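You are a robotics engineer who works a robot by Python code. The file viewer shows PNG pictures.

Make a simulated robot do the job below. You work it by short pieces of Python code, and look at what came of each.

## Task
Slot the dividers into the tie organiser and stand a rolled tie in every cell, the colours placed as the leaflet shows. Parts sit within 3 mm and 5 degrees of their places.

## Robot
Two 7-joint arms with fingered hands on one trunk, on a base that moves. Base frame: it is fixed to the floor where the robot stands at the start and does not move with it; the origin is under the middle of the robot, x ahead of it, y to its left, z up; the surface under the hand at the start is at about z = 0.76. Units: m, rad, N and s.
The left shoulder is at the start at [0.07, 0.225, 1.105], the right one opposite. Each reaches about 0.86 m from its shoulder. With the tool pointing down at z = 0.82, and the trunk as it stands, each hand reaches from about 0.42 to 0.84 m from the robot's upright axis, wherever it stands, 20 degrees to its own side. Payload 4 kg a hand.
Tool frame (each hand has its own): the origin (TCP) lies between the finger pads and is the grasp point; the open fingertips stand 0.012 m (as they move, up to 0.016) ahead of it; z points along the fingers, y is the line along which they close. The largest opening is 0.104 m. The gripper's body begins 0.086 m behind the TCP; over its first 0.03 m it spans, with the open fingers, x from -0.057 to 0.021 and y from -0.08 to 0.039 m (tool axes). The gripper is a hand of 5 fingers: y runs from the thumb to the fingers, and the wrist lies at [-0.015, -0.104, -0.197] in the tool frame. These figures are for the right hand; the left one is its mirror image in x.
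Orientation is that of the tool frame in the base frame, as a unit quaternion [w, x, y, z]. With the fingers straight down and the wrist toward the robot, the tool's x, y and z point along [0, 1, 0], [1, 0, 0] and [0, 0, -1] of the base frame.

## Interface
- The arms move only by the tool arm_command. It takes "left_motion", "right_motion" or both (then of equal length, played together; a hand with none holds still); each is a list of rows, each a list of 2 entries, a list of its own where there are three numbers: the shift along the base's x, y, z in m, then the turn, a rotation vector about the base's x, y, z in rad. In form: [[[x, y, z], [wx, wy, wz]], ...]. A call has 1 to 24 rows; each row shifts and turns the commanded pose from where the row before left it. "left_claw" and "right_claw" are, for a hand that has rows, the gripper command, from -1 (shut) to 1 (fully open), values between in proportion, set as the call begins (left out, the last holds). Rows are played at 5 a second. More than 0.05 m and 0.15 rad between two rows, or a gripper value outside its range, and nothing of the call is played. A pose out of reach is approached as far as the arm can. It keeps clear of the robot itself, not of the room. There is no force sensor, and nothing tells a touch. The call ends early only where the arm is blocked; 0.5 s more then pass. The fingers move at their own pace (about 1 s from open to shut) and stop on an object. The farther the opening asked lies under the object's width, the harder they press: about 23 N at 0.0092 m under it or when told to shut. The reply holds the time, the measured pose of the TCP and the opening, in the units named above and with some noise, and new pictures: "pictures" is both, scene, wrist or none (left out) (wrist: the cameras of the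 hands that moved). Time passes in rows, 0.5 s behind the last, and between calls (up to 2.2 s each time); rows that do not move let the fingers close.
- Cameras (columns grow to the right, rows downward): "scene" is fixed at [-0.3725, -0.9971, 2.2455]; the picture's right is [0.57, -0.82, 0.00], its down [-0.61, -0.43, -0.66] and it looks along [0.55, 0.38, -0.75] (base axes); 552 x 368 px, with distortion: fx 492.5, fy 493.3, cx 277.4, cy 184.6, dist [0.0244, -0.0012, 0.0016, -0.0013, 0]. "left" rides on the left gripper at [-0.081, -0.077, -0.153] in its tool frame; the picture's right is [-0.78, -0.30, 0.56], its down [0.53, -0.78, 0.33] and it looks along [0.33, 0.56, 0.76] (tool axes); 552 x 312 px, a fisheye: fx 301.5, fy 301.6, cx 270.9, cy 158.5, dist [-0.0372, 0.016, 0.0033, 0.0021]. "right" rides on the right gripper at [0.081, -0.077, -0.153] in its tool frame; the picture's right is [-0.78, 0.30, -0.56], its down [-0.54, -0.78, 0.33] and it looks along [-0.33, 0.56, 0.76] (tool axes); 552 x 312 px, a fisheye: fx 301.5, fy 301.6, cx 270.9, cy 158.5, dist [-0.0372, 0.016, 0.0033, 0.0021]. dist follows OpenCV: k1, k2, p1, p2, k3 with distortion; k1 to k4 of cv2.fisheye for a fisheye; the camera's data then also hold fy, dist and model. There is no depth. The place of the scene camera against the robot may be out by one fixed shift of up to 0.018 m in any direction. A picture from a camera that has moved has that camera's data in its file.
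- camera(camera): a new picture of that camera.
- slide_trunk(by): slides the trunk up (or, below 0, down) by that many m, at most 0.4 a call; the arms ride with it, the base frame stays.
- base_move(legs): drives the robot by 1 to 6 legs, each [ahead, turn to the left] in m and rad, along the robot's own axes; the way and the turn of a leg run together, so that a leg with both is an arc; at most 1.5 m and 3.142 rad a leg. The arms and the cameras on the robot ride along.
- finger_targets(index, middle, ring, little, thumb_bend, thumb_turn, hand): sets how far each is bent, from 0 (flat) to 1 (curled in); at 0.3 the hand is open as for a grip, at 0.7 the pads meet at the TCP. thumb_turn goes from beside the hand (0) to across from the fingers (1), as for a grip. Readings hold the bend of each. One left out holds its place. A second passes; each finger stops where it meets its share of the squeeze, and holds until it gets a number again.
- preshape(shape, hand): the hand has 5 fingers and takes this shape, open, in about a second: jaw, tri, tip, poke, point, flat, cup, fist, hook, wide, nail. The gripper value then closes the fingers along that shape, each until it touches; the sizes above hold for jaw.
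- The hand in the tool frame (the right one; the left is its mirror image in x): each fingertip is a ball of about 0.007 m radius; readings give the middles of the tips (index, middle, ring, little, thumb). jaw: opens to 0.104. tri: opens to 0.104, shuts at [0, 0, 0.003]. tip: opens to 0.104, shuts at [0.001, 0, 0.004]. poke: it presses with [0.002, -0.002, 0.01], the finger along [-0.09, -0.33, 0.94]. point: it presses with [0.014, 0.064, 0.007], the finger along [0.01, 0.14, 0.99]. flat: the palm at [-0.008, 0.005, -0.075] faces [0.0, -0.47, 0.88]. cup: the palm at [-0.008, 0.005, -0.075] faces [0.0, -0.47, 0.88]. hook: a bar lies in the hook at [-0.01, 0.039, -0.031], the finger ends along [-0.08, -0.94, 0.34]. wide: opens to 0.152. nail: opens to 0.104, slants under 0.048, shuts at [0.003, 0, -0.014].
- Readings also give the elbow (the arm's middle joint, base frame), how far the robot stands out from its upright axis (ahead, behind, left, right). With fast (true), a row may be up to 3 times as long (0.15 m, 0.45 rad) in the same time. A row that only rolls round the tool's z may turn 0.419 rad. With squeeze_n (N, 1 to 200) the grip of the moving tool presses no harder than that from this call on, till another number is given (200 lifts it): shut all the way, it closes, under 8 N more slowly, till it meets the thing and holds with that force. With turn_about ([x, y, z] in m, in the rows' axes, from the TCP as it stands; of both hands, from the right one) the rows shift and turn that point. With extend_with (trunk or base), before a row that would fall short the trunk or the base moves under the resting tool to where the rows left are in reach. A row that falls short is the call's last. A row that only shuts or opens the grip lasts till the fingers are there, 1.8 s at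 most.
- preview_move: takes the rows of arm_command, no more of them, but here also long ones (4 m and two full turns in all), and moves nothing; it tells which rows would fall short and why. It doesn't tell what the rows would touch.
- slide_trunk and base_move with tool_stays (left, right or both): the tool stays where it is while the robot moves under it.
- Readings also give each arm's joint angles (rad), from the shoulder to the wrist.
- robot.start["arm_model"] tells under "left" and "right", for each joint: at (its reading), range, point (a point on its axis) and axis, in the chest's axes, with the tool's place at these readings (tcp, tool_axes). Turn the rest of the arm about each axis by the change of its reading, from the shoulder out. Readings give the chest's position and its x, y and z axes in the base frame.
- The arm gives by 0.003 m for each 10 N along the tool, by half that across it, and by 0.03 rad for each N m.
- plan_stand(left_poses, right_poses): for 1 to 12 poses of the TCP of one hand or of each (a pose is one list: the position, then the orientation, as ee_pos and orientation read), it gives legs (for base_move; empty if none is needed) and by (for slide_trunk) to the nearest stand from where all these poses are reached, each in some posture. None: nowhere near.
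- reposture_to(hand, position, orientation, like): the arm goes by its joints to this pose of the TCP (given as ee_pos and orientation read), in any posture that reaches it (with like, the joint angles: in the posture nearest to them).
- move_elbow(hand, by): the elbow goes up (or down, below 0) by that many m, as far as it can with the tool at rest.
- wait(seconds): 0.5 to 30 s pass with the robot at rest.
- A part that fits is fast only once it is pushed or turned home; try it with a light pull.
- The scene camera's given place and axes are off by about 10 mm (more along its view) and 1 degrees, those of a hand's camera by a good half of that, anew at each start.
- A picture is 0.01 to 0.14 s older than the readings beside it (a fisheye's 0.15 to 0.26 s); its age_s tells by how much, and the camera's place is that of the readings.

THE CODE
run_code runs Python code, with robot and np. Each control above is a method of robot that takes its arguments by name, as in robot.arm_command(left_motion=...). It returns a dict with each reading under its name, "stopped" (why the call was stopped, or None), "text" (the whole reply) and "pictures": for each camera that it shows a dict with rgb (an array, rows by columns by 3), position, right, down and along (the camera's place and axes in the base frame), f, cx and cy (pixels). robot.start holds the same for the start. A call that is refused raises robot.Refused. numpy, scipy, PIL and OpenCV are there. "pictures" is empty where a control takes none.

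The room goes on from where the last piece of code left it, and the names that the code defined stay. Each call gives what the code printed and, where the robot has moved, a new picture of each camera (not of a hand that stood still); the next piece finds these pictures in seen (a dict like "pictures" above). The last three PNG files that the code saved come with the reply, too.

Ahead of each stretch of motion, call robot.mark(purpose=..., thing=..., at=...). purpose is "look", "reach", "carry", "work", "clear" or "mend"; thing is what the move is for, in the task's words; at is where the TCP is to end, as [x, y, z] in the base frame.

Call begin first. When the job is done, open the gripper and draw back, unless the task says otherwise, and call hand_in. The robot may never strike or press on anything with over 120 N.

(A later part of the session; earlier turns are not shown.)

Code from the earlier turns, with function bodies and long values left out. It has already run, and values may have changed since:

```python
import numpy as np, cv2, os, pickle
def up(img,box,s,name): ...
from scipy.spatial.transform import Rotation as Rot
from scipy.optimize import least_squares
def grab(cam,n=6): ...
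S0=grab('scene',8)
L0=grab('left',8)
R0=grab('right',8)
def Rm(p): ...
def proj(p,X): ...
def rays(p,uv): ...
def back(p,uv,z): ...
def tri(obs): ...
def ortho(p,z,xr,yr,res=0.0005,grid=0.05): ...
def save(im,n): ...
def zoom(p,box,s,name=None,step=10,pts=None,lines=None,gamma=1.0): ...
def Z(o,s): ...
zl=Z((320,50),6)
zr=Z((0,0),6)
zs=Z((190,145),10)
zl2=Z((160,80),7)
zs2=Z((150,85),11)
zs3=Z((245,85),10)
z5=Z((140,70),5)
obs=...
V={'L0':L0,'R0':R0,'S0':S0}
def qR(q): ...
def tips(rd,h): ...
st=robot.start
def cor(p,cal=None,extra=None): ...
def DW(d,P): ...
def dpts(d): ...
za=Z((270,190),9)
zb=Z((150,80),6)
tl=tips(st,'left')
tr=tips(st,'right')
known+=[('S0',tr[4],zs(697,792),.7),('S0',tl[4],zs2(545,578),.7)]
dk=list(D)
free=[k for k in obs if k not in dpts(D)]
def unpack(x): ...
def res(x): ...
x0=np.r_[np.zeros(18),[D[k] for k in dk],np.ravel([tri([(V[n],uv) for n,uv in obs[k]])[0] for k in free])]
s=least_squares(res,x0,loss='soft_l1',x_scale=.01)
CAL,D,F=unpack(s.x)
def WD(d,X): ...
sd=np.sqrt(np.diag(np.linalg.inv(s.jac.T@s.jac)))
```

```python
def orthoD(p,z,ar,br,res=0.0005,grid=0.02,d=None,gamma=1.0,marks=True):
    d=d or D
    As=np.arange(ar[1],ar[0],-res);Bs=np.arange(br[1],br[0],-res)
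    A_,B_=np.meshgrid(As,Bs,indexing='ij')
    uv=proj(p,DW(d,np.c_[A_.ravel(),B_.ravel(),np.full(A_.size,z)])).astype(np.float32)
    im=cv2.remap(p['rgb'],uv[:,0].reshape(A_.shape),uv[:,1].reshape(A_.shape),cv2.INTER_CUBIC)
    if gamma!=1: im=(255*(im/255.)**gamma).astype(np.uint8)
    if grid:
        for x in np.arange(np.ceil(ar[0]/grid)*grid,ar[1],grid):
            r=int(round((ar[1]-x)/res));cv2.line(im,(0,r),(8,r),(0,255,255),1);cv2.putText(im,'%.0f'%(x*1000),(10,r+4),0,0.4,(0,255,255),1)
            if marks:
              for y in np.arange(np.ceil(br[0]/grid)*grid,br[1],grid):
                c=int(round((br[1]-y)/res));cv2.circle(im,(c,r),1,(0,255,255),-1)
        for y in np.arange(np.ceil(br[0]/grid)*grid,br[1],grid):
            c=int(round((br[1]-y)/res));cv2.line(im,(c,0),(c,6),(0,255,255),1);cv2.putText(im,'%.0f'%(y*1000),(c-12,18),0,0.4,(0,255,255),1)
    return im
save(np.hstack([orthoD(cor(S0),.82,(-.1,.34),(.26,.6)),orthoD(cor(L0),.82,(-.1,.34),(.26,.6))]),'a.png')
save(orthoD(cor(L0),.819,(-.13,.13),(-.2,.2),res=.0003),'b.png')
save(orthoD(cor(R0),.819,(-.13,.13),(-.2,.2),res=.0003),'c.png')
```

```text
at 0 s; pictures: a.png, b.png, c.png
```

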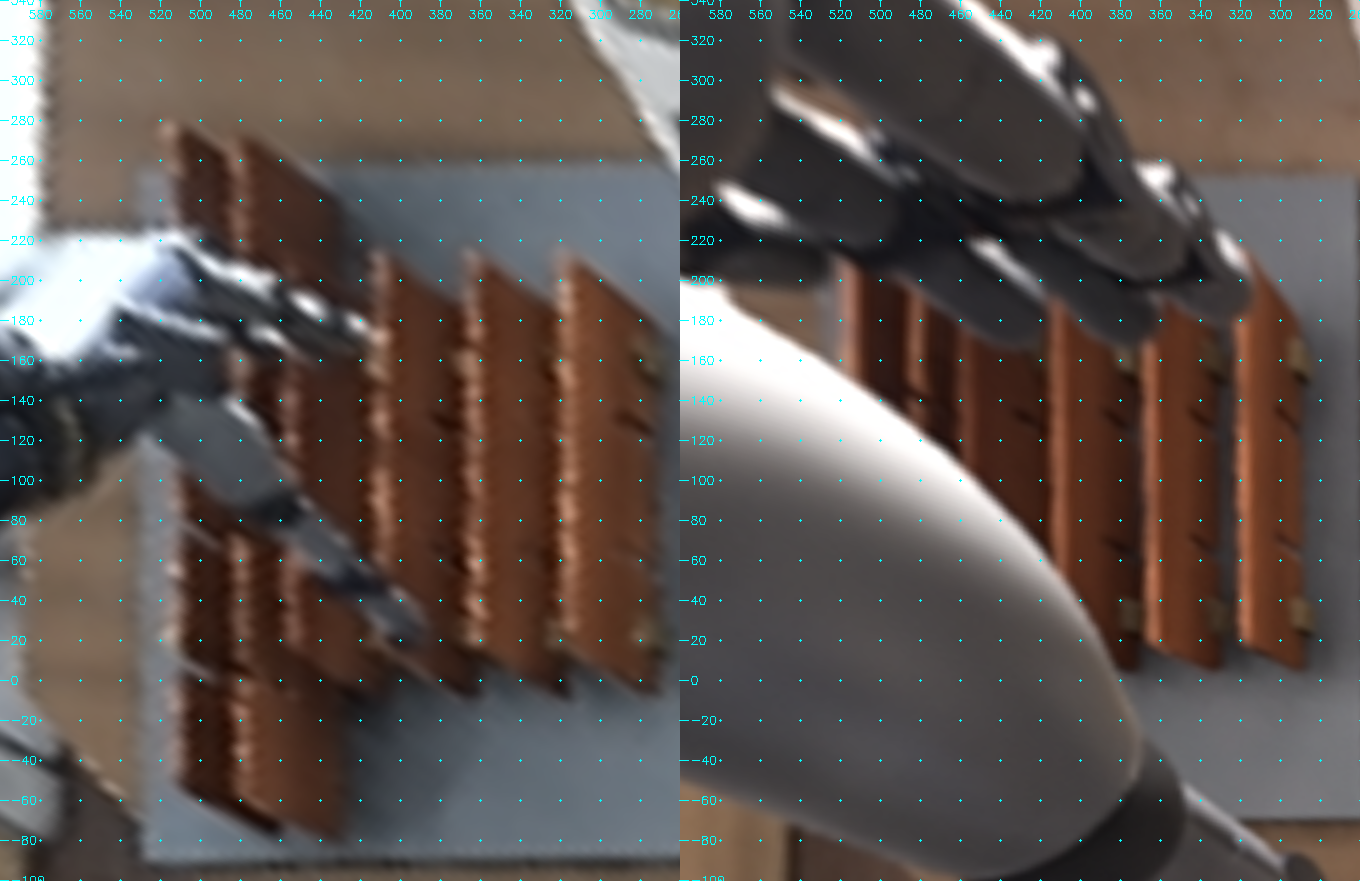

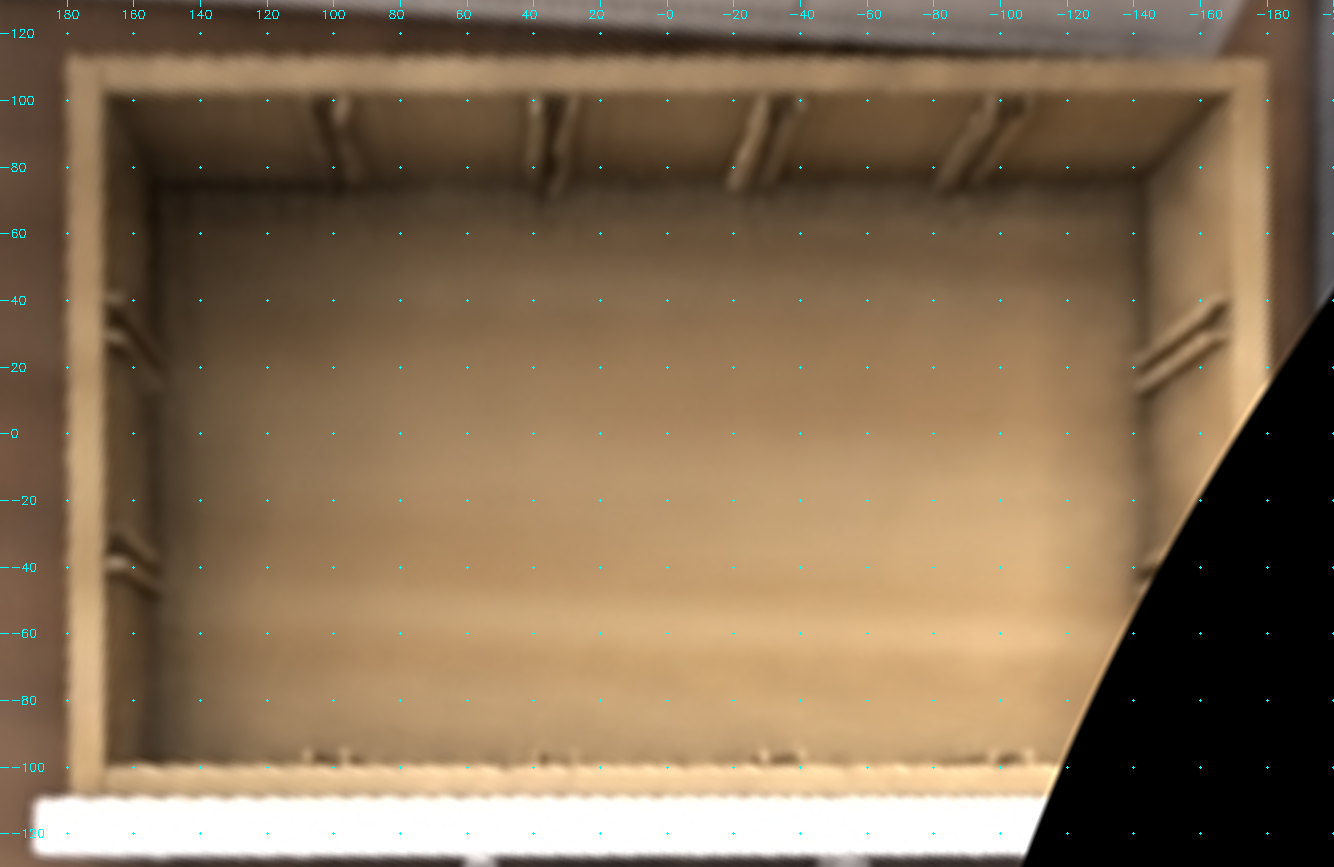

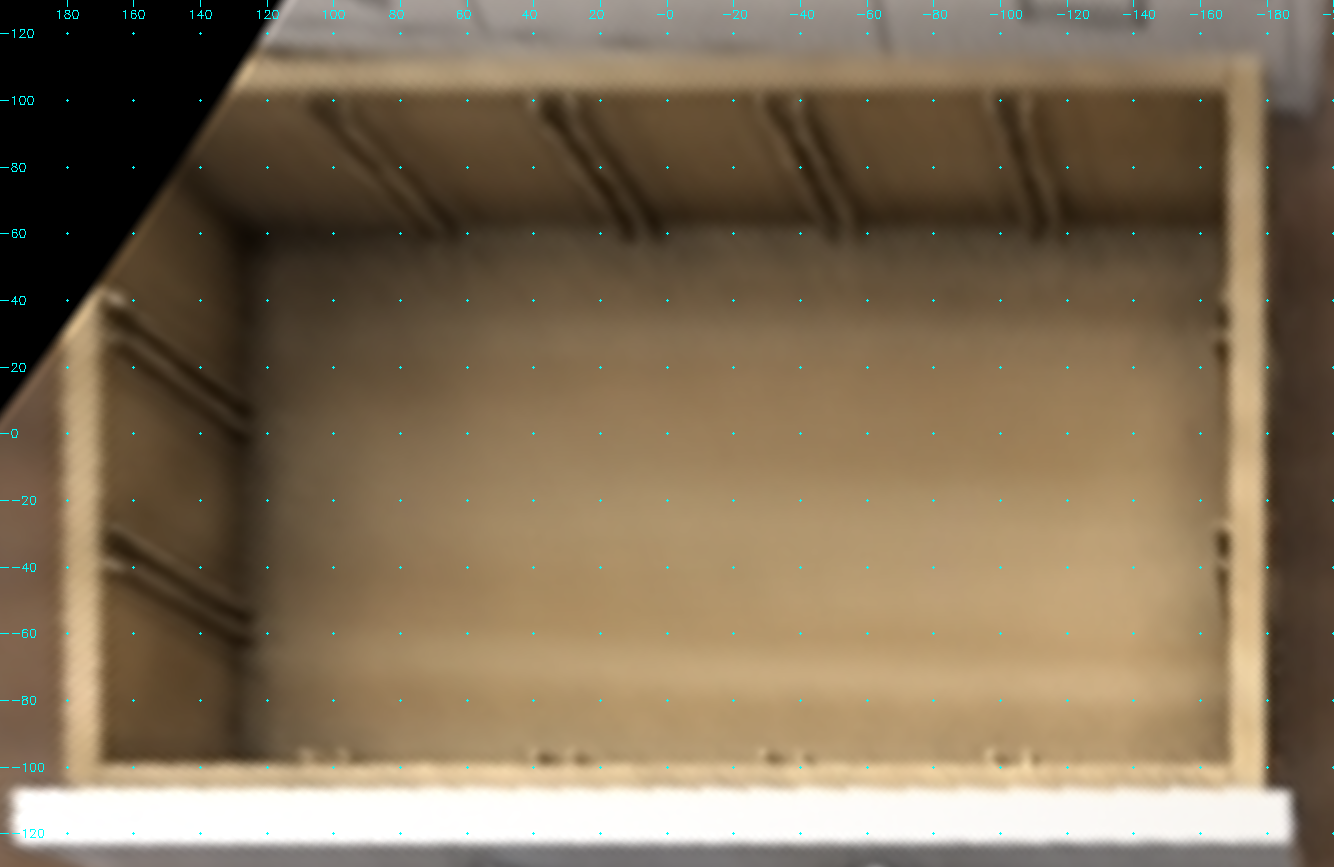

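```python
Sc=cor(S0)
for nm,uv in [('front-left corner',z5(57,490)),('front edge',z5(365,808)),('front edge2',z5(470,935)),('front-right',z5(718,1192)),('right2',z5(1190,1235)),('left2',z5(135,247)),('backleft',z5(533,55))]:
    X=back(Sc,uv,.762)[0];print(nm,X,WD(D,X)[0])
print('robot',WD(D,[0,0,0]))
zoom(S0,(20,130,400,368),3.5,'a.png',step=20,gamma=.6)
zoom(R0,(0,100,200,312),5,'b.png',step=20,gamma=.6)
AM=robot.start['arm_model']
def fk(h,q):
    m=AM[h];R=np.eye(3);t=np.zeros(3);pts=[]
    for i in range(7):
        ax=np.array(m['axis'][i]);ax=ax/np.linalg.norm(ax);p=np.array(m['point'][i]);pts.append(R@p+t)
        Ri=Rot.from_rotvec(ax*(q[i]-m['at'][i])).as_matrix()
        t=R@(p-Ri@p)+t;R=R@Ri
    return R@np.array(m['tcp'])+t,R@np.array(m['tool_axes']).T,np.array(pts)
def ik(h,pos,R,base=(0,0,0),cz=1.106,q0=None,w=.002):
    m=AM[h];lo,hi=np.array(m['range']).T;Rb=Rot.from_rotvec([0,0,base[2]]).as_matrix()
    p=Rb.T@(np.array(pos)-[base[0],base[1],cz]);Rl=Rb.T@R
    q0=np.clip(np.array(m['at'] if q0 is None else q0),lo+.02,hi-.02);mid=(lo+hi)/2;half=(hi-lo)/2
    def f(q):
        a,b,_=fk(h,q);return np.r_[a-p,.2*Rot.from_matrix(b@Rl.T).as_rotvec(),w*((q-mid)/half)**3]
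    s=least_squares(f,q0,bounds=(lo,hi),max_nfev=60)
    return s.x,np.linalg.norm(s.fun[:6]),np.min(np.minimum(s.x-lo,hi-s.x))
def Rdown(ang):
    # fingers down, tool y at this heading
    y=np.array([np.cos(ang),np.sin(ang),0]);z=np.array([0,0,-1.]);return np.array([np.cross(y,z),y,z]).T
def Rq(R):
    q=Rot.from_matrix(R).as_quat();return [float(q[3]),float(q[0]),float(q[1]),float(q[2])]
yw=D['yaw']
PL=[(DW(D,[.111,.514,.81])[0],Rdown(yw-np.pi/2)),(DW(D,[.111,.514,.92])[0],Rdown(yw-np.pi/2)),(DW(D,[.116,.318,.81])[0],Rdown(yw-np.pi/2)),(DW(D,[.034,0,.81])[0],Rdown(yw)),(DW(D,[-.034,0,.9])[0],Rdown(yw)),(DW(D,[0,-.102,.81])[0],Rdown(yw-np.pi/2)),(DW(D,[0,.102,.9])[0],Rdown(yw-np.pi/2))]
print(robot.plan_stand(left_poses=[list(map(float,p))+Rq(R) for p,R in PL])['text'])
for ba,bb,hd in [(-.53,.085,0),(-.53,.085,-.3),(-.53,.15,-.3),(-.53,.2,-.5),(-.53,.25,-.3),(-.53,.15,-.6)]:
    B=DW(D,[ba,bb,0])[0];base=(B[0],B[1],yw+hd)
    print((ba,bb,hd),np.round(base,3))
    for p,R in PL:
        q,e,mg=ik('left',p,R,base);print('   ',q.round(2),round(e,4),round(mg,2))
```

```text
front-left corner [0.4881 0.2498 0.762 ] [-0.2016  0.4346  0.762 ]
front edge [ 0.3856 -0.1728  0.762 ] [-0.2097 -0.0001  0.762 ]
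front edge2 [ 0.3432 -0.3074  0.762 ] [-0.2219 -0.1407  0.762 ]
front-right [ 0.281  -0.5678  0.762 ] [-0.2259 -0.4084  0.762 ]
right2 [ 0.4363 -0.8373  0.762 ] [-0.0158 -0.6377  0.762 ]
left2 [0.7521 0.4141 0.762 ] [0.0204 0.6524 0.762 ]
backleft [1.1999 0.2979 0.762 ] [0.4826 0.6364 0.762 ]
robot [[-0.6237  0.0847  0.    ]]
legs: [[0.3, 0.0], [0.0, -0.262]]
by: 0.0
(-0.53, 0.085, 0) [ 0.092 -0.02  -0.219]
    [ 1.36  0.52 -0.79  0.13  1.47 -1.67 -2.  ] 0.0189 0.09
    [ 1.55  0.54 -0.94  0.13  1.55 -1.82 -1.9 ] 0.0143 0.09
    [ 1.24  0.52 -1.1   0.76  1.79 -1.46 -1.44] 0.0 0.55
    [ 1.36  0.08 -1.62  1.49  0.72 -1.42  1.49] 0.0 0.48
    [ 1.74  0.09 -1.76  1.77  1.05 -1.46  1.76] 0.0 0.49
    [ 1.25 -0.07 -1.38  1.05  1.53 -1.03 -0.58] 0.0 0.33
    [ 1.33  0.5  -1.25  1.55  1.71 -1.22 -0.61] 0.0 0.78
(-0.53, 0.085, -0.3) [ 0.092 -0.02  -0.519]
    [ 1.12  1.07 -0.97  0.49  1.9  -1.69 -1.89] 0.0001 0.31
    [ 1.47  1.16 -1.28  0.6   2.02 -1.8  -1.74] 0.0 0.21
    [ 0.96  1.05 -0.9   1.17  1.88 -1.38 -1.32] 0.0 0.63
    [ 1.41  0.49 -1.67  1.79  0.74 -1.49  1.7 ] 0.0 0.52
    [ 1.81  0.44 -1.85  2.04  1.07 -1.53  1.95] 0.0 0.47
    [ 1.15  0.38 -1.25  1.45  1.36 -1.05 -0.33] 0.0 0.78
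    [ 1.22  0.97 -1.14  1.85  1.7  -1.17 -0.48] 0.0 0.67
(-0.53, 0.15, -0.3) [ 0.106  0.043 -0.519]
    [ 0.99  1.14 -0.91  0.86  1.96 -1.55 -1.65] 0.0 0.46
    [ 1.38  1.22 -1.21  0.93  2.06 -1.66 -1.51] 0.0 0.35
    [ 0.99  0.98 -0.94  1.25  1.82 -1.31 -1.17] 0.0 0.69
    [ 1.42  0.29 -1.69  1.6   0.78 -1.49  1.71] 0.0 0.52
    [ 1.8   0.24 -1.85  1.84  1.12 -1.52  1.95] 0.0 0.49
    [ 1.21  0.19 -1.29  1.24  1.37 -1.02 -0.33] 0.0 0.59
    [ 1.22  0.78 -1.13  1.78  1.59 -1.2  -0.37] 0.0 0.73
(-0.53, 0.2, -0.5) [ 0.117  0.092 -0.719]
    [ 0.09  1.34 -0.06  1.16  1.99 -1.45 -1.52] 0.0 0.55
    [ 0.2   1.53 -0.1   1.21  2.14 -1.55 -1.41] 0.0 0.46
    [ 0.57  1.14 -0.49  1.45  1.74 -1.29 -1.04] 0.0 0.71
    [ 1.45  0.42 -1.72  1.65  0.81 -1.53  1.82] 0.0 0.48
    [ 1.83  0.35 -1.89  1.86  1.15 -1.56  2.04] 0.0 0.45
    [ 1.13  0.32 -1.16  1.32  1.23 -1.07 -0.22] 0.0 0.73
    [ 1.13  0.94 -1.03  1.89  1.52 -1.18 -0.23] 0.0 0.62
(-0.53, 0.25, -0.3) [ 0.127  0.141 -0.519]
    [ 0.91  1.09 -0.83  1.15  1.88 -1.42 -1.37] 0.0 0.59
    [ 1.13  1.13 -0.84  1.2   1.89 -1.6  -1.22] 0.0001 0.41
    [ 1.06  0.81 -1.01  1.28  1.72 -1.24 -0.98] 0.0 0.77
    [ 1.38 -0.02 -1.62  1.22  0.76 -1.48  1.62] 0.0 0.38
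    [ 1.73 -0.04 -1.78  1.47  1.12 -1.54  1.85] 0.0 0.36
    [ 1.3  -0.17 -1.35  0.73  1.48 -0.95 -0.49] 0.0 0.23
    [ 1.33  0.51 -1.26  1.6   1.53 -1.13 -0.26] 0.0 0.87
(-0.53, 0.15, -0.6) [ 0.106  0.043 -0.819]
    [ 1.14  1.65 -1.58  1.01  2.51 -1.34 -1.86] 0.0 0.35
    [ 1.3   1.72 -1.34  1.07  2.27 -1.59 -1.61] 0.0 0.41
    [-0.04  1.29  0.07  1.47  1.87 -1.29 -1.18] 0.0 0.72
    [ 1.43  0.71 -1.7   1.9   0.77 -1.57  1.87] 0.0 0.44
    [ 1.86  0.63 -1.92  2.12  1.11 -1.62  2.1 ] 0.0 0.39
    [ 1.    0.61 -1.05  1.6   1.21 -1.1  -0.16] 0.0 0.91
    [ 0.88  1.25 -0.79  2.03  1.62 -1.14 -0.3 ] 0.0 0.48
at 0 s; pictures: scene, a.png, b.png
```

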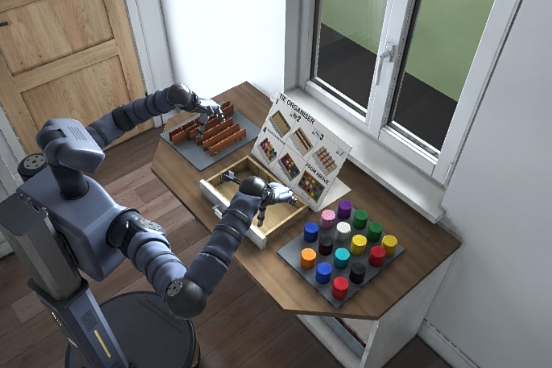

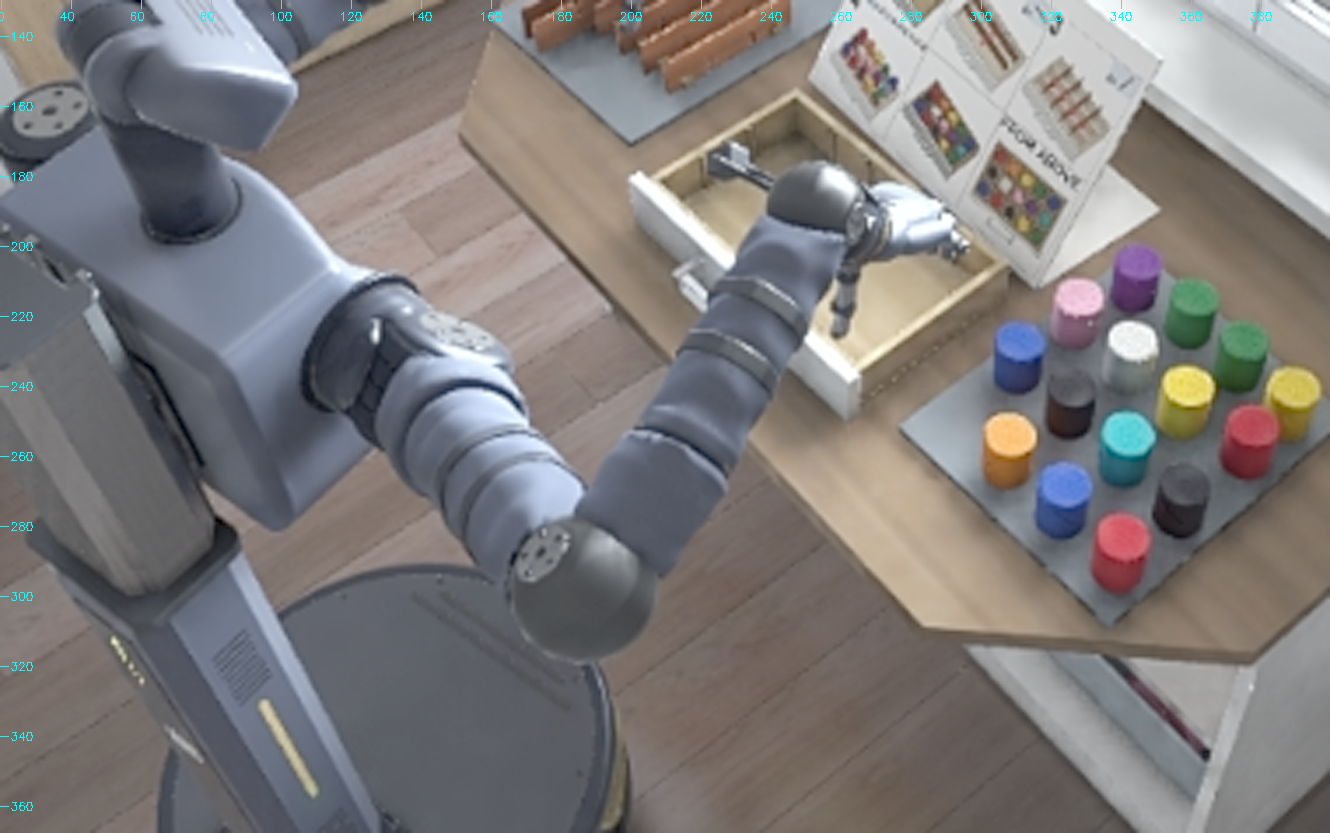

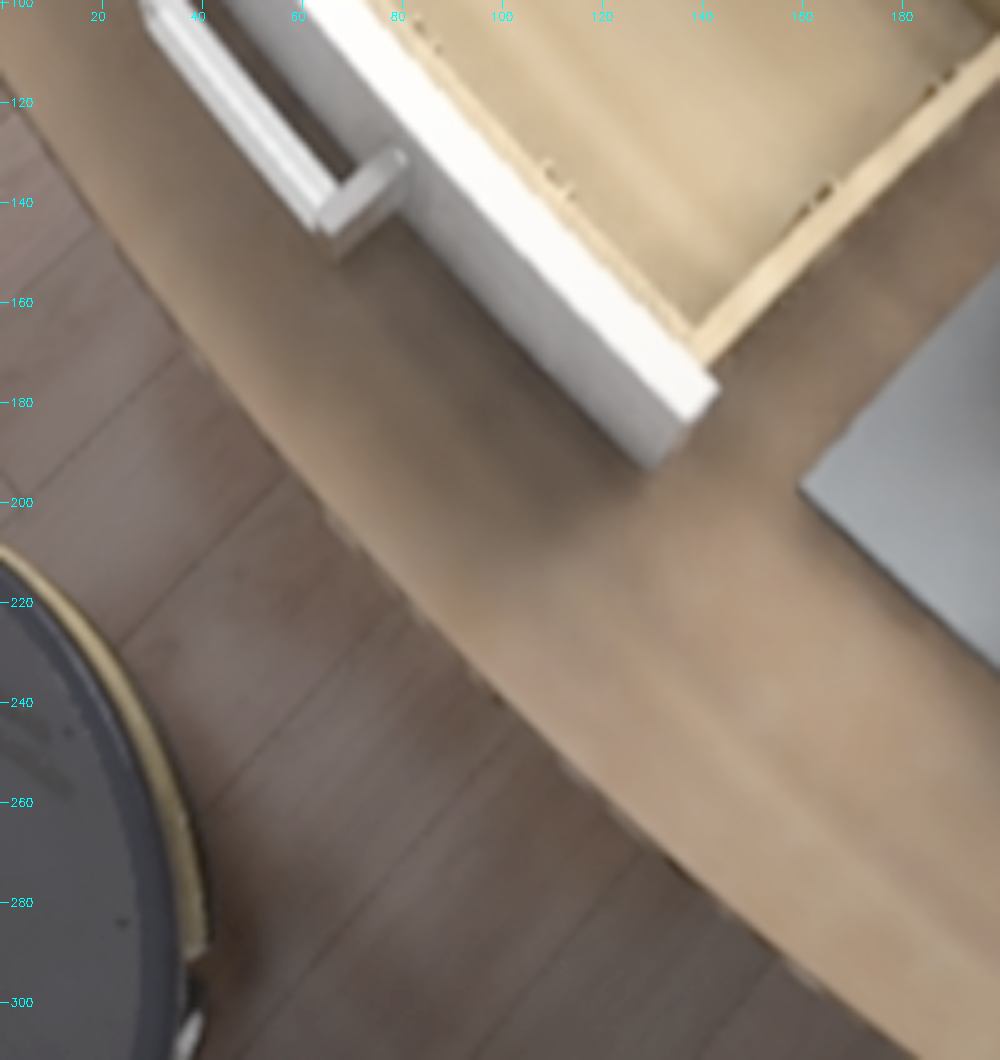

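```python
base=(0.105,0,-.6)
print(WD(D,[base[0],base[1],0]))
for cz in [1.106,1.2]:
  print(cz)
  for p,R in PL:
    q,e,mg=ik('left',p,R,base,cz);print('   ',q.round(2),round(e,4),round(mg,2),(Rot.from_rotvec([0,0,base[2]]).apply(fk('left',q)[2][3])+[base[0],base[1],cz]).round(2))
# camera mounts in the tool frame
MT={}
for h,p in [('left',L0),('right',R0)]:
    R=qR(st[h+'_orientation']);MT[h]=(R.T@Rm(p),R.T@(p['position']-np.array(st[h+'_ee_pos'])));print(h,MT[h])
def virt(h,pos,R):
    p=dict(L0 if h=='left' else R0);M=R@MT[h][0];p['right'],p['down'],p['along']=M.T;p['position']=np.array(pos)+R@MT[h][1];return cor(p)
def sim(h,pos,R):
    # re-project the start view onto the table plane for a planned pose
    p=virt(h,pos,R);u,v=np.meshgrid(np.arange(552),np.arange(312));X=back(p,np.c_[u.ravel(),v.ravel()],.81)
    uv=proj(cor(S0),X).astype(np.float32);im=cv2.remap(S0['rgb'],uv[:,0].reshape(u.shape),uv[:,1].reshape(u.shape),cv2.INTER_LINEAR)
    c=[(.1,.168),(.1,-.168),(-.1,-.168),(-.1,.168)]
    for i in range(4):
        q=proj(p,DW(D,np.linspace([*c[i],.822],[*c[(i+1)%4],.822],20)));cv2.polylines(im,[q.round().astype(int)],False,(0,255,0),1)
    return im
ims=[]
for a,b,z,hd in [(-.1,-.27,1.0,.5),(-.08,-.28,1.0,.9),(-.05,-.3,1.0,1.2),(-.1,-.25,1.02,.7)]:
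    pos=DW(D,[a,b,z])[0];R=Rdown(yw+hd);q,e,mg=ik('right',pos,R,base,q0=AM['right']['at']);print(q.round(2),round(e,4),round(mg,2),WD(D,virt('right',pos,R)['position']))
    ims.append(sim('right',pos,R))
save(np.vstack([np.hstack(ims[:2]),np.hstack(ims[2:])]),'a.png')
```

```text
[[-0.5212  0.1075  0.    ]]
1.106
    [ 0.79  1.27 -0.74  0.8   2.   -1.6  -1.76] 0.0 0.41 [0.54 0.35 1.04]
    [ 1.32  1.37 -1.17  0.87  2.08 -1.72 -1.63] 0.0 0.29 [0.54 0.36 1.09]
    [ 0.71  1.14 -0.63  1.32  1.83 -1.36 -1.23] 0.0 0.64 [0.55 0.33 1.  ]
    [ 1.43  0.53 -1.71  1.84  0.76 -1.52  1.78] 0.0 0.48 [0.61 0.1  1.06]
    [ 1.84  0.46 -1.89  2.07  1.1  -1.55  2.03] 0.0 0.44 [0.61 0.09 1.18]
    [ 1.14  0.44 -1.24  1.51  1.31 -1.04 -0.24] 0.0 0.84 [0.59 0.09 0.98]
    [ 1.18  1.05 -1.12  1.93  1.67 -1.14 -0.39] 0.0 0.58 [0.59 0.28 1.05]
1.2
    [ 0.7   1.07 -0.58  0.55  1.83 -1.57 -1.95] 0.0 0.44 [0.55 0.31 1.08]
    [ 0.84  1.3  -0.79  0.83  2.02 -1.61 -1.74] 0.0 0.4 [0.54 0.36 1.14]
    [ 0.58  1.02 -0.61  1.17  1.77 -1.27 -1.39] 0.0 0.74 [0.54 0.31 1.06]
    [ 1.04  0.49 -1.48  1.7   0.43 -1.5   1.65] 0.0 0.5 [0.58 0.11 1.05]
    [ 1.5   0.47 -1.83  2.01  0.79 -1.61  2.02] 0.0 0.4 [0.61 0.08 1.17]
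    [ 0.94  0.38 -1.18  1.38  1.2  -0.95 -0.38] 0.0 0.78 [0.56 0.09 1.02]
    [ 0.9   1.   -1.04  1.88  1.52 -1.03 -0.49] 0.0 0.63 [0.57 0.28 1.09]
left (array([[-0.7779,  0.5319,  0.3346],
       [-0.2919, -0.7774,  0.5571],
       [ 0.5564,  0.3358,  0.76  ]]), array([-0.084 , -0.0767, -0.1523]))
right (array([[-0.7749, -0.5361, -0.3348],
       [ 0.2965, -0.7761,  0.5565],
       [-0.5582,  0.3319,  0.7604]]), array([ 0.082 , -0.077 , -0.1518]))
[-0.81  2.24  0.84  1.84  2.12 -0.75 -0.22] 0.0 0.32 [[-0.2118 -0.2345  1.1559]]
[ 1.52  0.88 -1.21  1.56  1.89 -1.35 -0.59] 0.0 0.66 [[-0.1968 -0.2908  1.1559]]
[ 1.57  0.72 -1.27  1.21  2.03 -1.53 -1.03] 0.0 0.47 [[-0.1584 -0.3449  1.1559]]
[-0.85  2.27  0.94  1.77  2.27 -0.86 -0.47] 0.0 0.3 [[-0.2166 -0.2374  1.1759]]
at 0 s; pictures: a.png
```

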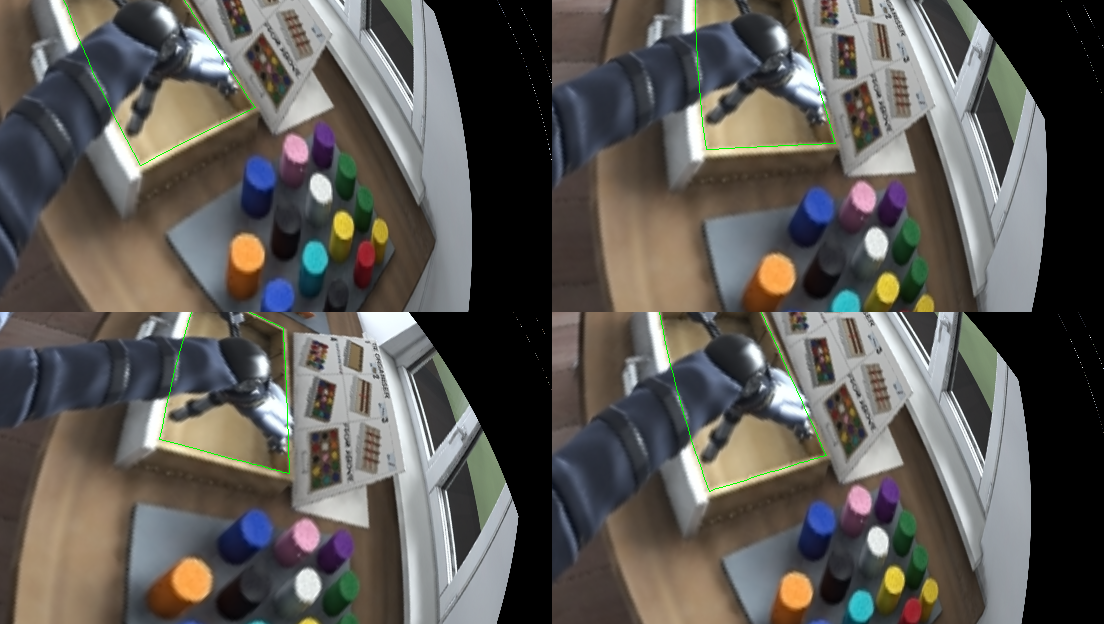

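```python
for h in ['left','right']:
    q=AM[h]['at']
    for b in [(0,0,0),(.105,0,0),(.105,0,-.3),(.105,0,-.6)]:
        q,e,mg=ik(h,st[h+'_ee_pos'],qR(st[h+'_orientation']),b,q0=q);print(h,b,q.round(2),round(e,4),round(mg,2))
for a,b,z,hd in [(-.02,.42,.99,-.8),(-.02,.42,.99,-1.1),(-.05,.45,.98,-1.2)]:
    q=AM['left']['at'];pos=DW(D,[a,b,z])[0];R=Rdown(yw+hd)
    for bb in [(0,0,0),(.105,0,0),(.105,0,-.3),(.105,0,-.6)]:
        q,e,mg=ik('left',pos,R,bb,q0=q);print(bb,q.round(2),round(e,4),round(mg,2))
    print(pos,proj(virt('left',pos,R),DW(D,[[-.055,.514,.82],[.111,.514,.82],[.278,.514,.82],[.116,.318,.82],[.1,.168,.82],[-.1,.168,.82]])).round())
```

```text
left (0, 0, 0) [ 2.12  0.12 -1.65  1.46  1.48 -1.47  1.34] 0.0 0.52
left (0.105, 0, 0) [ 2.27  0.16 -1.64  1.79  1.61 -1.5   1.62] 0.0 0.51
left (0.105, 0, -0.3) [ 2.36  0.47 -1.74  2.02  1.66 -1.6   1.77] 0.0 0.4
left (0.105, 0, -0.6) [ 2.47  0.8  -1.81  2.23  1.71 -1.78  1.88] 0.0 0.23
right (0, 0, 0) [ 1.    1.94 -0.48  2.04  1.84 -1.33  0.28] 0.0 0.48
right (0.105, 0, 0) [ 1.52  2.14 -0.78  2.19  1.96 -1.5   0.19] 0.0 0.32
right (0.105, 0, -0.3) [ 0.59  1.84 -0.03  2.13  1.93 -1.29  0.26] 0.0 0.38
right (0.105, 0, -0.6) [-0.48  2.11  0.88  1.96  2.02 -1.04  0.2 ] 0.0 0.46
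(0, 0, 0) [ 1.52  0.64 -1.19  1.14  1.71 -1.32 -0.55] 0.0 0.69
(0.105, 0, 0) [ 1.49  0.93 -1.21  1.68  1.73 -1.25 -0.28] 0.0 0.76
(0.105, 0, -0.3) [ 1.26  1.43 -0.97  1.91  1.78 -1.23 -0.25] 0.0 0.6
(0.105, 0, -0.6) [ 1.5   1.98 -1.26  2.04  1.93 -1.17 -0.37] 0.0 0.48
[0.6622 0.196  0.99  ] [[356. 330.]
 [242. 275.]
 [172. 233.]
 [287. 135.]
 [327.  45.]
 [463.  48.]]
(0, 0, 0) [ 1.55  0.55 -1.19  0.92  1.85 -1.47 -0.94] 0.0 0.54
(0.105, 0, 0) [ 1.49  0.87 -1.21  1.53  1.9  -1.36 -0.65] 0.0 0.65
(0.105, 0, -0.3) [ 1.31  1.37 -1.01  1.78  1.95 -1.34 -0.61] 0.0 0.67
(0.105, 0, -0.6) [ 1.49  1.91 -1.26  1.92  2.09 -1.29 -0.72] 0.0 0.6
[0.6622 0.196  0.99  ] [[383. 327.]
 [252. 309.]
 [171. 288.]
 [263. 163.]
 [280.  71.]
 [407.  37.]]
(0, 0, 0) [ 1.54  0.64 -1.22  0.98  1.93 -1.52 -1.06] 0.0 0.49
(0.105, 0, 0) [ 1.47  0.96 -1.2   1.57  1.98 -1.41 -0.81] 0.0 0.6
(0.105, 0, -0.3) [ 1.11  1.47 -0.85  1.79  2.04 -1.38 -0.79] 0.0 0.63
(0.105, 0, -0.6) [ 1.54  2.   -1.33  1.91  2.16 -1.36 -0.91] 0.0 0.56
[0.6394 0.2318 0.98  ] [[362. 298.]
 [234. 296.]
 [159. 287.]
 [236. 156.]
 [248.  71.]
 [362.  25.]]
at 0 s; pictures: none, as the robot has not moved
```

```python
CMD={h:[np.array(st[h+'_ee_pos']),Rdown(0)] for h in ['left','right']}
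LAST=dict(st);LOG=[]
def keep(r):
    global LAST
    if 'left_ee_pos' in r: LAST=r;LOG.append({k:v for k,v in r.items() if k!='pictures'})
    return r
def show(r=None,hs=('left',)):
    r=r or LAST
    for h in hs:
        p=np.array(r[h+'_ee_pos']);R=qR(r[h+'_orientation'])
        print(h,'D',WD(D,p)[0],'err mm',((p-CMD[h][0])*1000).round(1),'rot mrad',(Rot.from_matrix(R@CMD[h][1].T).as_rotvec()*1000).round(0),'open',r[h+'_opening'],'q',np.round(r[h+'_joint angles'],2),'stopped',r['stopped'],'t',r['clock'])
def path(h,wps,v=.04,w=.13,n=None,ease=True,blend=0.0):
    # poses along straight pieces through the waypoints, corners rounded
    P=[CMD[h][0]]+[np.array(p,float) for p,R in wps];Rs=[CMD[h][1]]+[R for p,R in wps]
    cost=[max(np.linalg.norm(P[i+1]-P[i])/v,Rot.from_matrix(Rs[i+1]@Rs[i].T).magnitude()/w,1e-6) for i in range(len(wps))]
    S=np.r_[0,np.cumsum(cost)]
    if n is None: n=max(1,int(np.ceil(S[-1]))+(1 if ease and S[-1]>1.5 else 0))
    wt=np.ones(n)
    if ease and n>2: wt[0]=.55;wt[-1]=.45
    ss=np.cumsum(wt)/wt.sum()*S[-1]
    def at(s):
        s=np.clip(s,0,S[-1]);i=min(np.searchsorted(S,s,side='right')-1,len(wps)-1);u=(s-S[i])/cost[i]
        return P[i]+u*(P[i+1]-P[i]),Rot.from_rotvec(u*Rot.from_matrix(Rs[i+1]@Rs[i].T).as_rotvec()).as_matrix()@Rs[i]
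    out=[]
    for s in ss:
        p,R=at(s)
        b=min(blend,s,S[-1]-s)
        if b>0: p=np.mean([at(s+e)[0] for e in np.linspace(-b,b,7)],0)
        out.append((p,R))
    return out
def torows(h,poses):
    p0,R0_=CMD[h];rows=[]
    for p,R in poses:
        rows.append([[float(x) for x in p-p0],[float(x) for x in Rot.from_matrix(R@R0_.T).as_rotvec()]]);p0,R0_=p,R
    return rows
def play(L=None,R=None,lc=None,rc=None,sq=None,quiet=False,**kw):
    n=max(len(L or []),len(R or []))
    if L: L=L+[L[-1]]*(n-len(L))
    if R: R=R+[R[-1]]*(n-len(R))
    for i in range(0,n,24):
        a=dict(kw)
        if L: a['left_motion']=torows('left',L[i:i+24])
        if R: a['right_motion']=torows('right',R[i:i+24])
        if lc is not None: a['left_claw']=float(lc)
        if rc is not None: a['right_claw']=float(rc)
        if sq is not None: a['squeeze_n']=sq
        r=keep(robot.arm_command(**a))
        for h,Q in [('left',L),('right',R)]:
            if Q: CMD[h]=list(Q[i:i+24][-1])
        if r['stopped']:
            print('STOPPED',r['text']);break
    if not quiet: show(r,[h for h,Q in [('left',L),('right',R)] if Q])
    return r
def prev(h,poses):
    return robot.preview_move(**{h+'_motion':torows(h,poses[:24])})['text']
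def claw(o): return 2*o/.104-1
def snap(name,cam,n=5):
    p=grab(cam,n);p['cam']=cam;p['rd']={k:v for k,v in LAST.items() if k!='pictures'};V[name]=p;return p
def fl(x): return [float(v) for v in x]
tgt=DW(D,[-.04,.42,.98])[0];Rt=Rdown(yw-1.0)
pp=path('left',[(tgt,Rt)]);print(len(pp),prev('left',pp))
robot.mark(purpose='reach',thing='long divider',at=fl(tgt))
r=keep(robot.preshape(shape='tri',hand='left'));print(r['left_fingertips'],r['left_bend'])
r=play(L=pp,lc=claw(.022));print(r['text'])
snap('L1','left');zoom(V['L1'],(0,0,552,312),3,'a.png',step=20,pts=tips(LAST,'left'))
```

```text
11 every row is in reach
left fingertips at the last pose, as now bent (base frame): [[0.658, 0.143, 0.977], [0.674, 0.148, 0.976], [0.691, 0.153, 0.98], [0.704, 0.161, 0.999], [0.623, 0.255, 0.978]]
[[-0.0086, 0.0581, 0.0039], [0.0089, 0.0587, 0.0035], [0.025, -0.0081, -0.0501], [0.0367, -0.0077, -0.0562], [0.0004, -0.0588, 0.0016]] [0.31, 0.3, 0.92, 0.92, 0.3, 0.97]
left D [-0.0411  0.4189  0.9803] err mm [-1.4 -0.9  0.3] rot mrad [-7.  3.  0.] open 0.0224 q [ 1.32  0.57 -0.8   1.14  1.55 -1.56 -0.74] stopped None t 3.6
clock: 3.6
left_ee_pos: [0.6413, 0.1995, 0.9803]
left_orientation: [0.003, 0.985, 0.175, -0.002]
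left_opening: 0.0224
left_shape: tri
left_bend: [0.62, 0.62, 0.95, 0.96, 0.62, 1.0]
left_fingertips: [[-0.0088, 0.0183, 0.0043], [0.0092, 0.0179, 0.0046], [0.0253, -0.0076, -0.0551], [0.0364, -0.0081, -0.0613], [-0.0005, -0.0194, 0.0033]]
left_joint angles: [1.325, 0.567, -0.801, 1.136, 1.546, -1.562, -0.738]
left_elbow: [0.3525, 0.3899, 1.0499]
right_ee_pos: [0.3678, -0.4552, 1.1067]
right_orientation: [-0.001, 0.707, 0.707, 0.001]
right_opening: 0.1036
right_shape: jaw
right_bend: [0.3, 0.3, 0.3, 0.3, 0.3, 0.97]
right_fingertips: [[0.0066, 0.0582, 0.0031], [-0.0112, 0.0586, 0.0037], [-0.0284, 0.0588, 0.0005], [-0.0436, 0.0569, -0.019], [-0.0002, -0.0586, 0.0027]]
right_joint angles: [0.789, 2.14, -0.438, 2.037, 2.004, -1.115, 0.195]
right_elbow: [-0.0369, -0.5078, 1.2385]
left joints allow a turn about the tool's z of: [0.698, -3.316]
trunk travel left (down, up): [-0.6, 0.34]
robot x, y, heading: [-0.0003, -0.0009, -0.0]
stands out: [0.709, 0.27, 0.468, 0.579]
chest position: [-0.0001, 0.0001, 1.1059]
chest axes: [[1.0, 0.0, -0.0001], [0.0, 1.0, 0.0002], [0.0001, -0.0002, 1.0]]
at 4 s; pictures: scene, left, a.png
```

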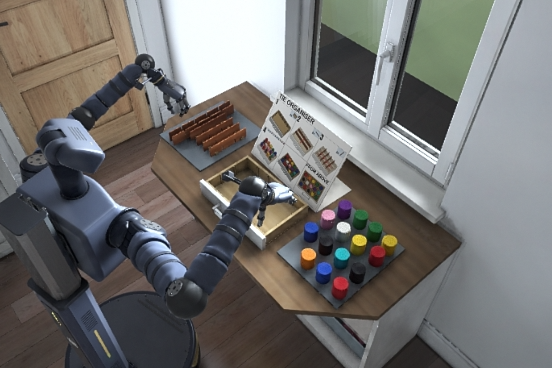

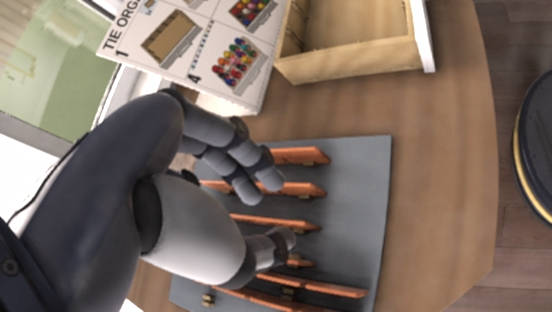

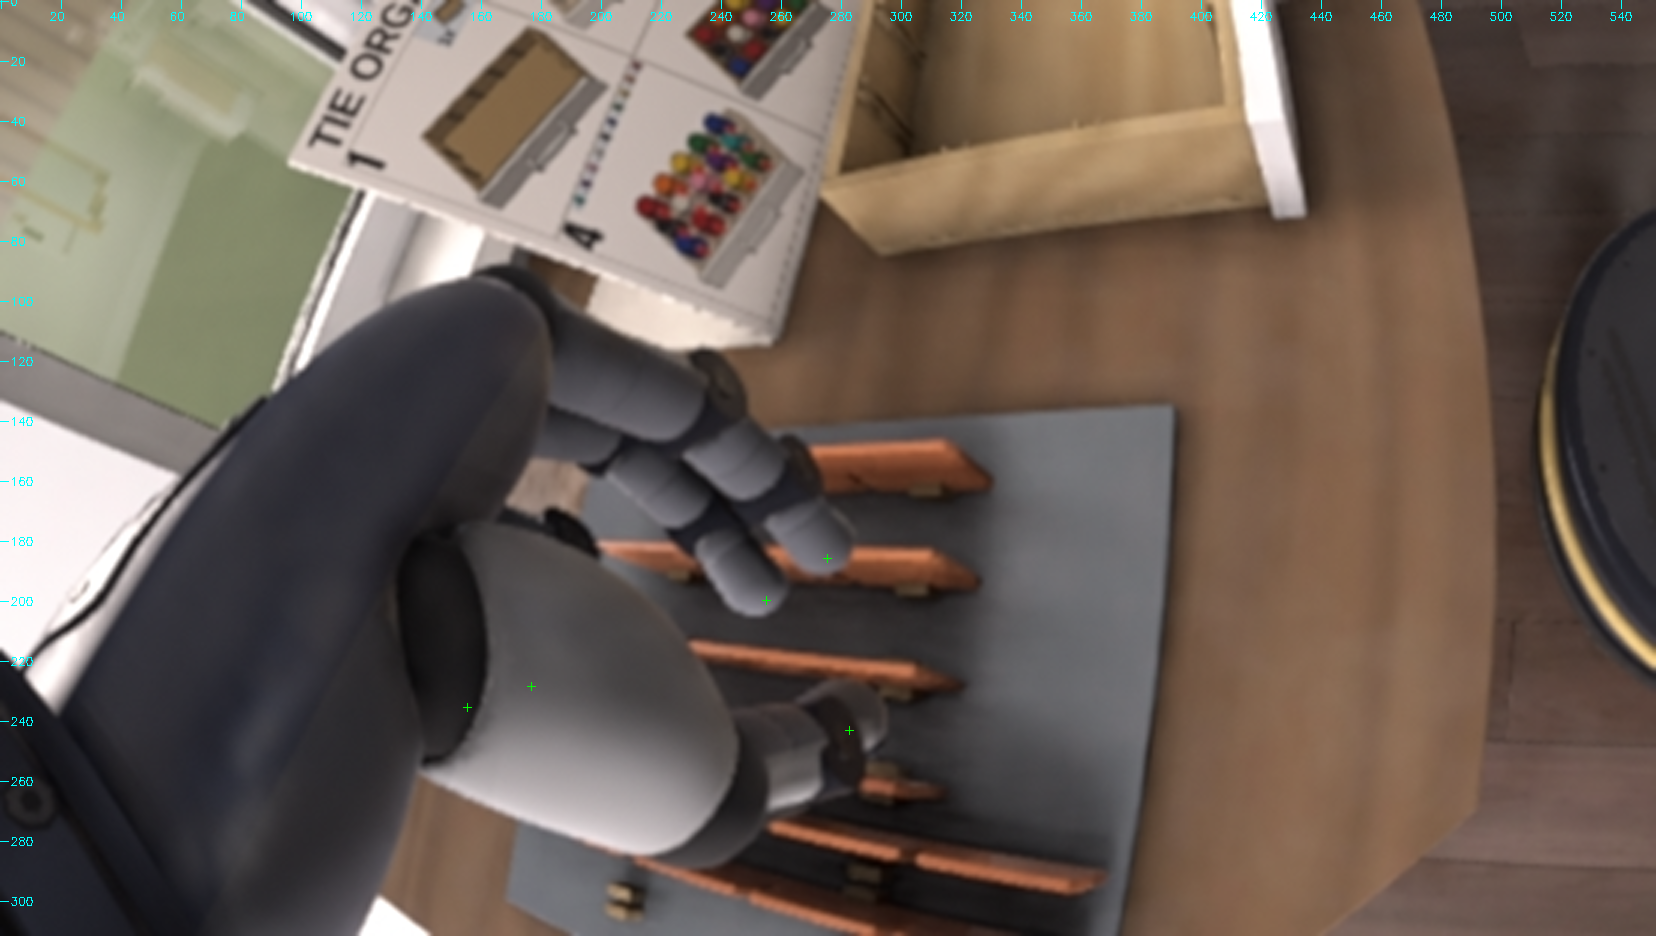

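```python
snap('S1','scene',10)
zoom(V['L1'],(160,200,400,312),6,'a.png',gamma=.7)
zoom(V['S1'],(155,90,265,175),12,'b.png',gamma=.8)
save(np.hstack([orthoD(cor(V['L1']),.82,(-.1,.34),(.26,.6),gamma=.7),orthoD(cor(V['L1']),.772,(-.1,.34),(.26,.6),gamma=.7)]),'c.png')
```

```text
at 4 s; pictures: a.png, b.png, c.png
```

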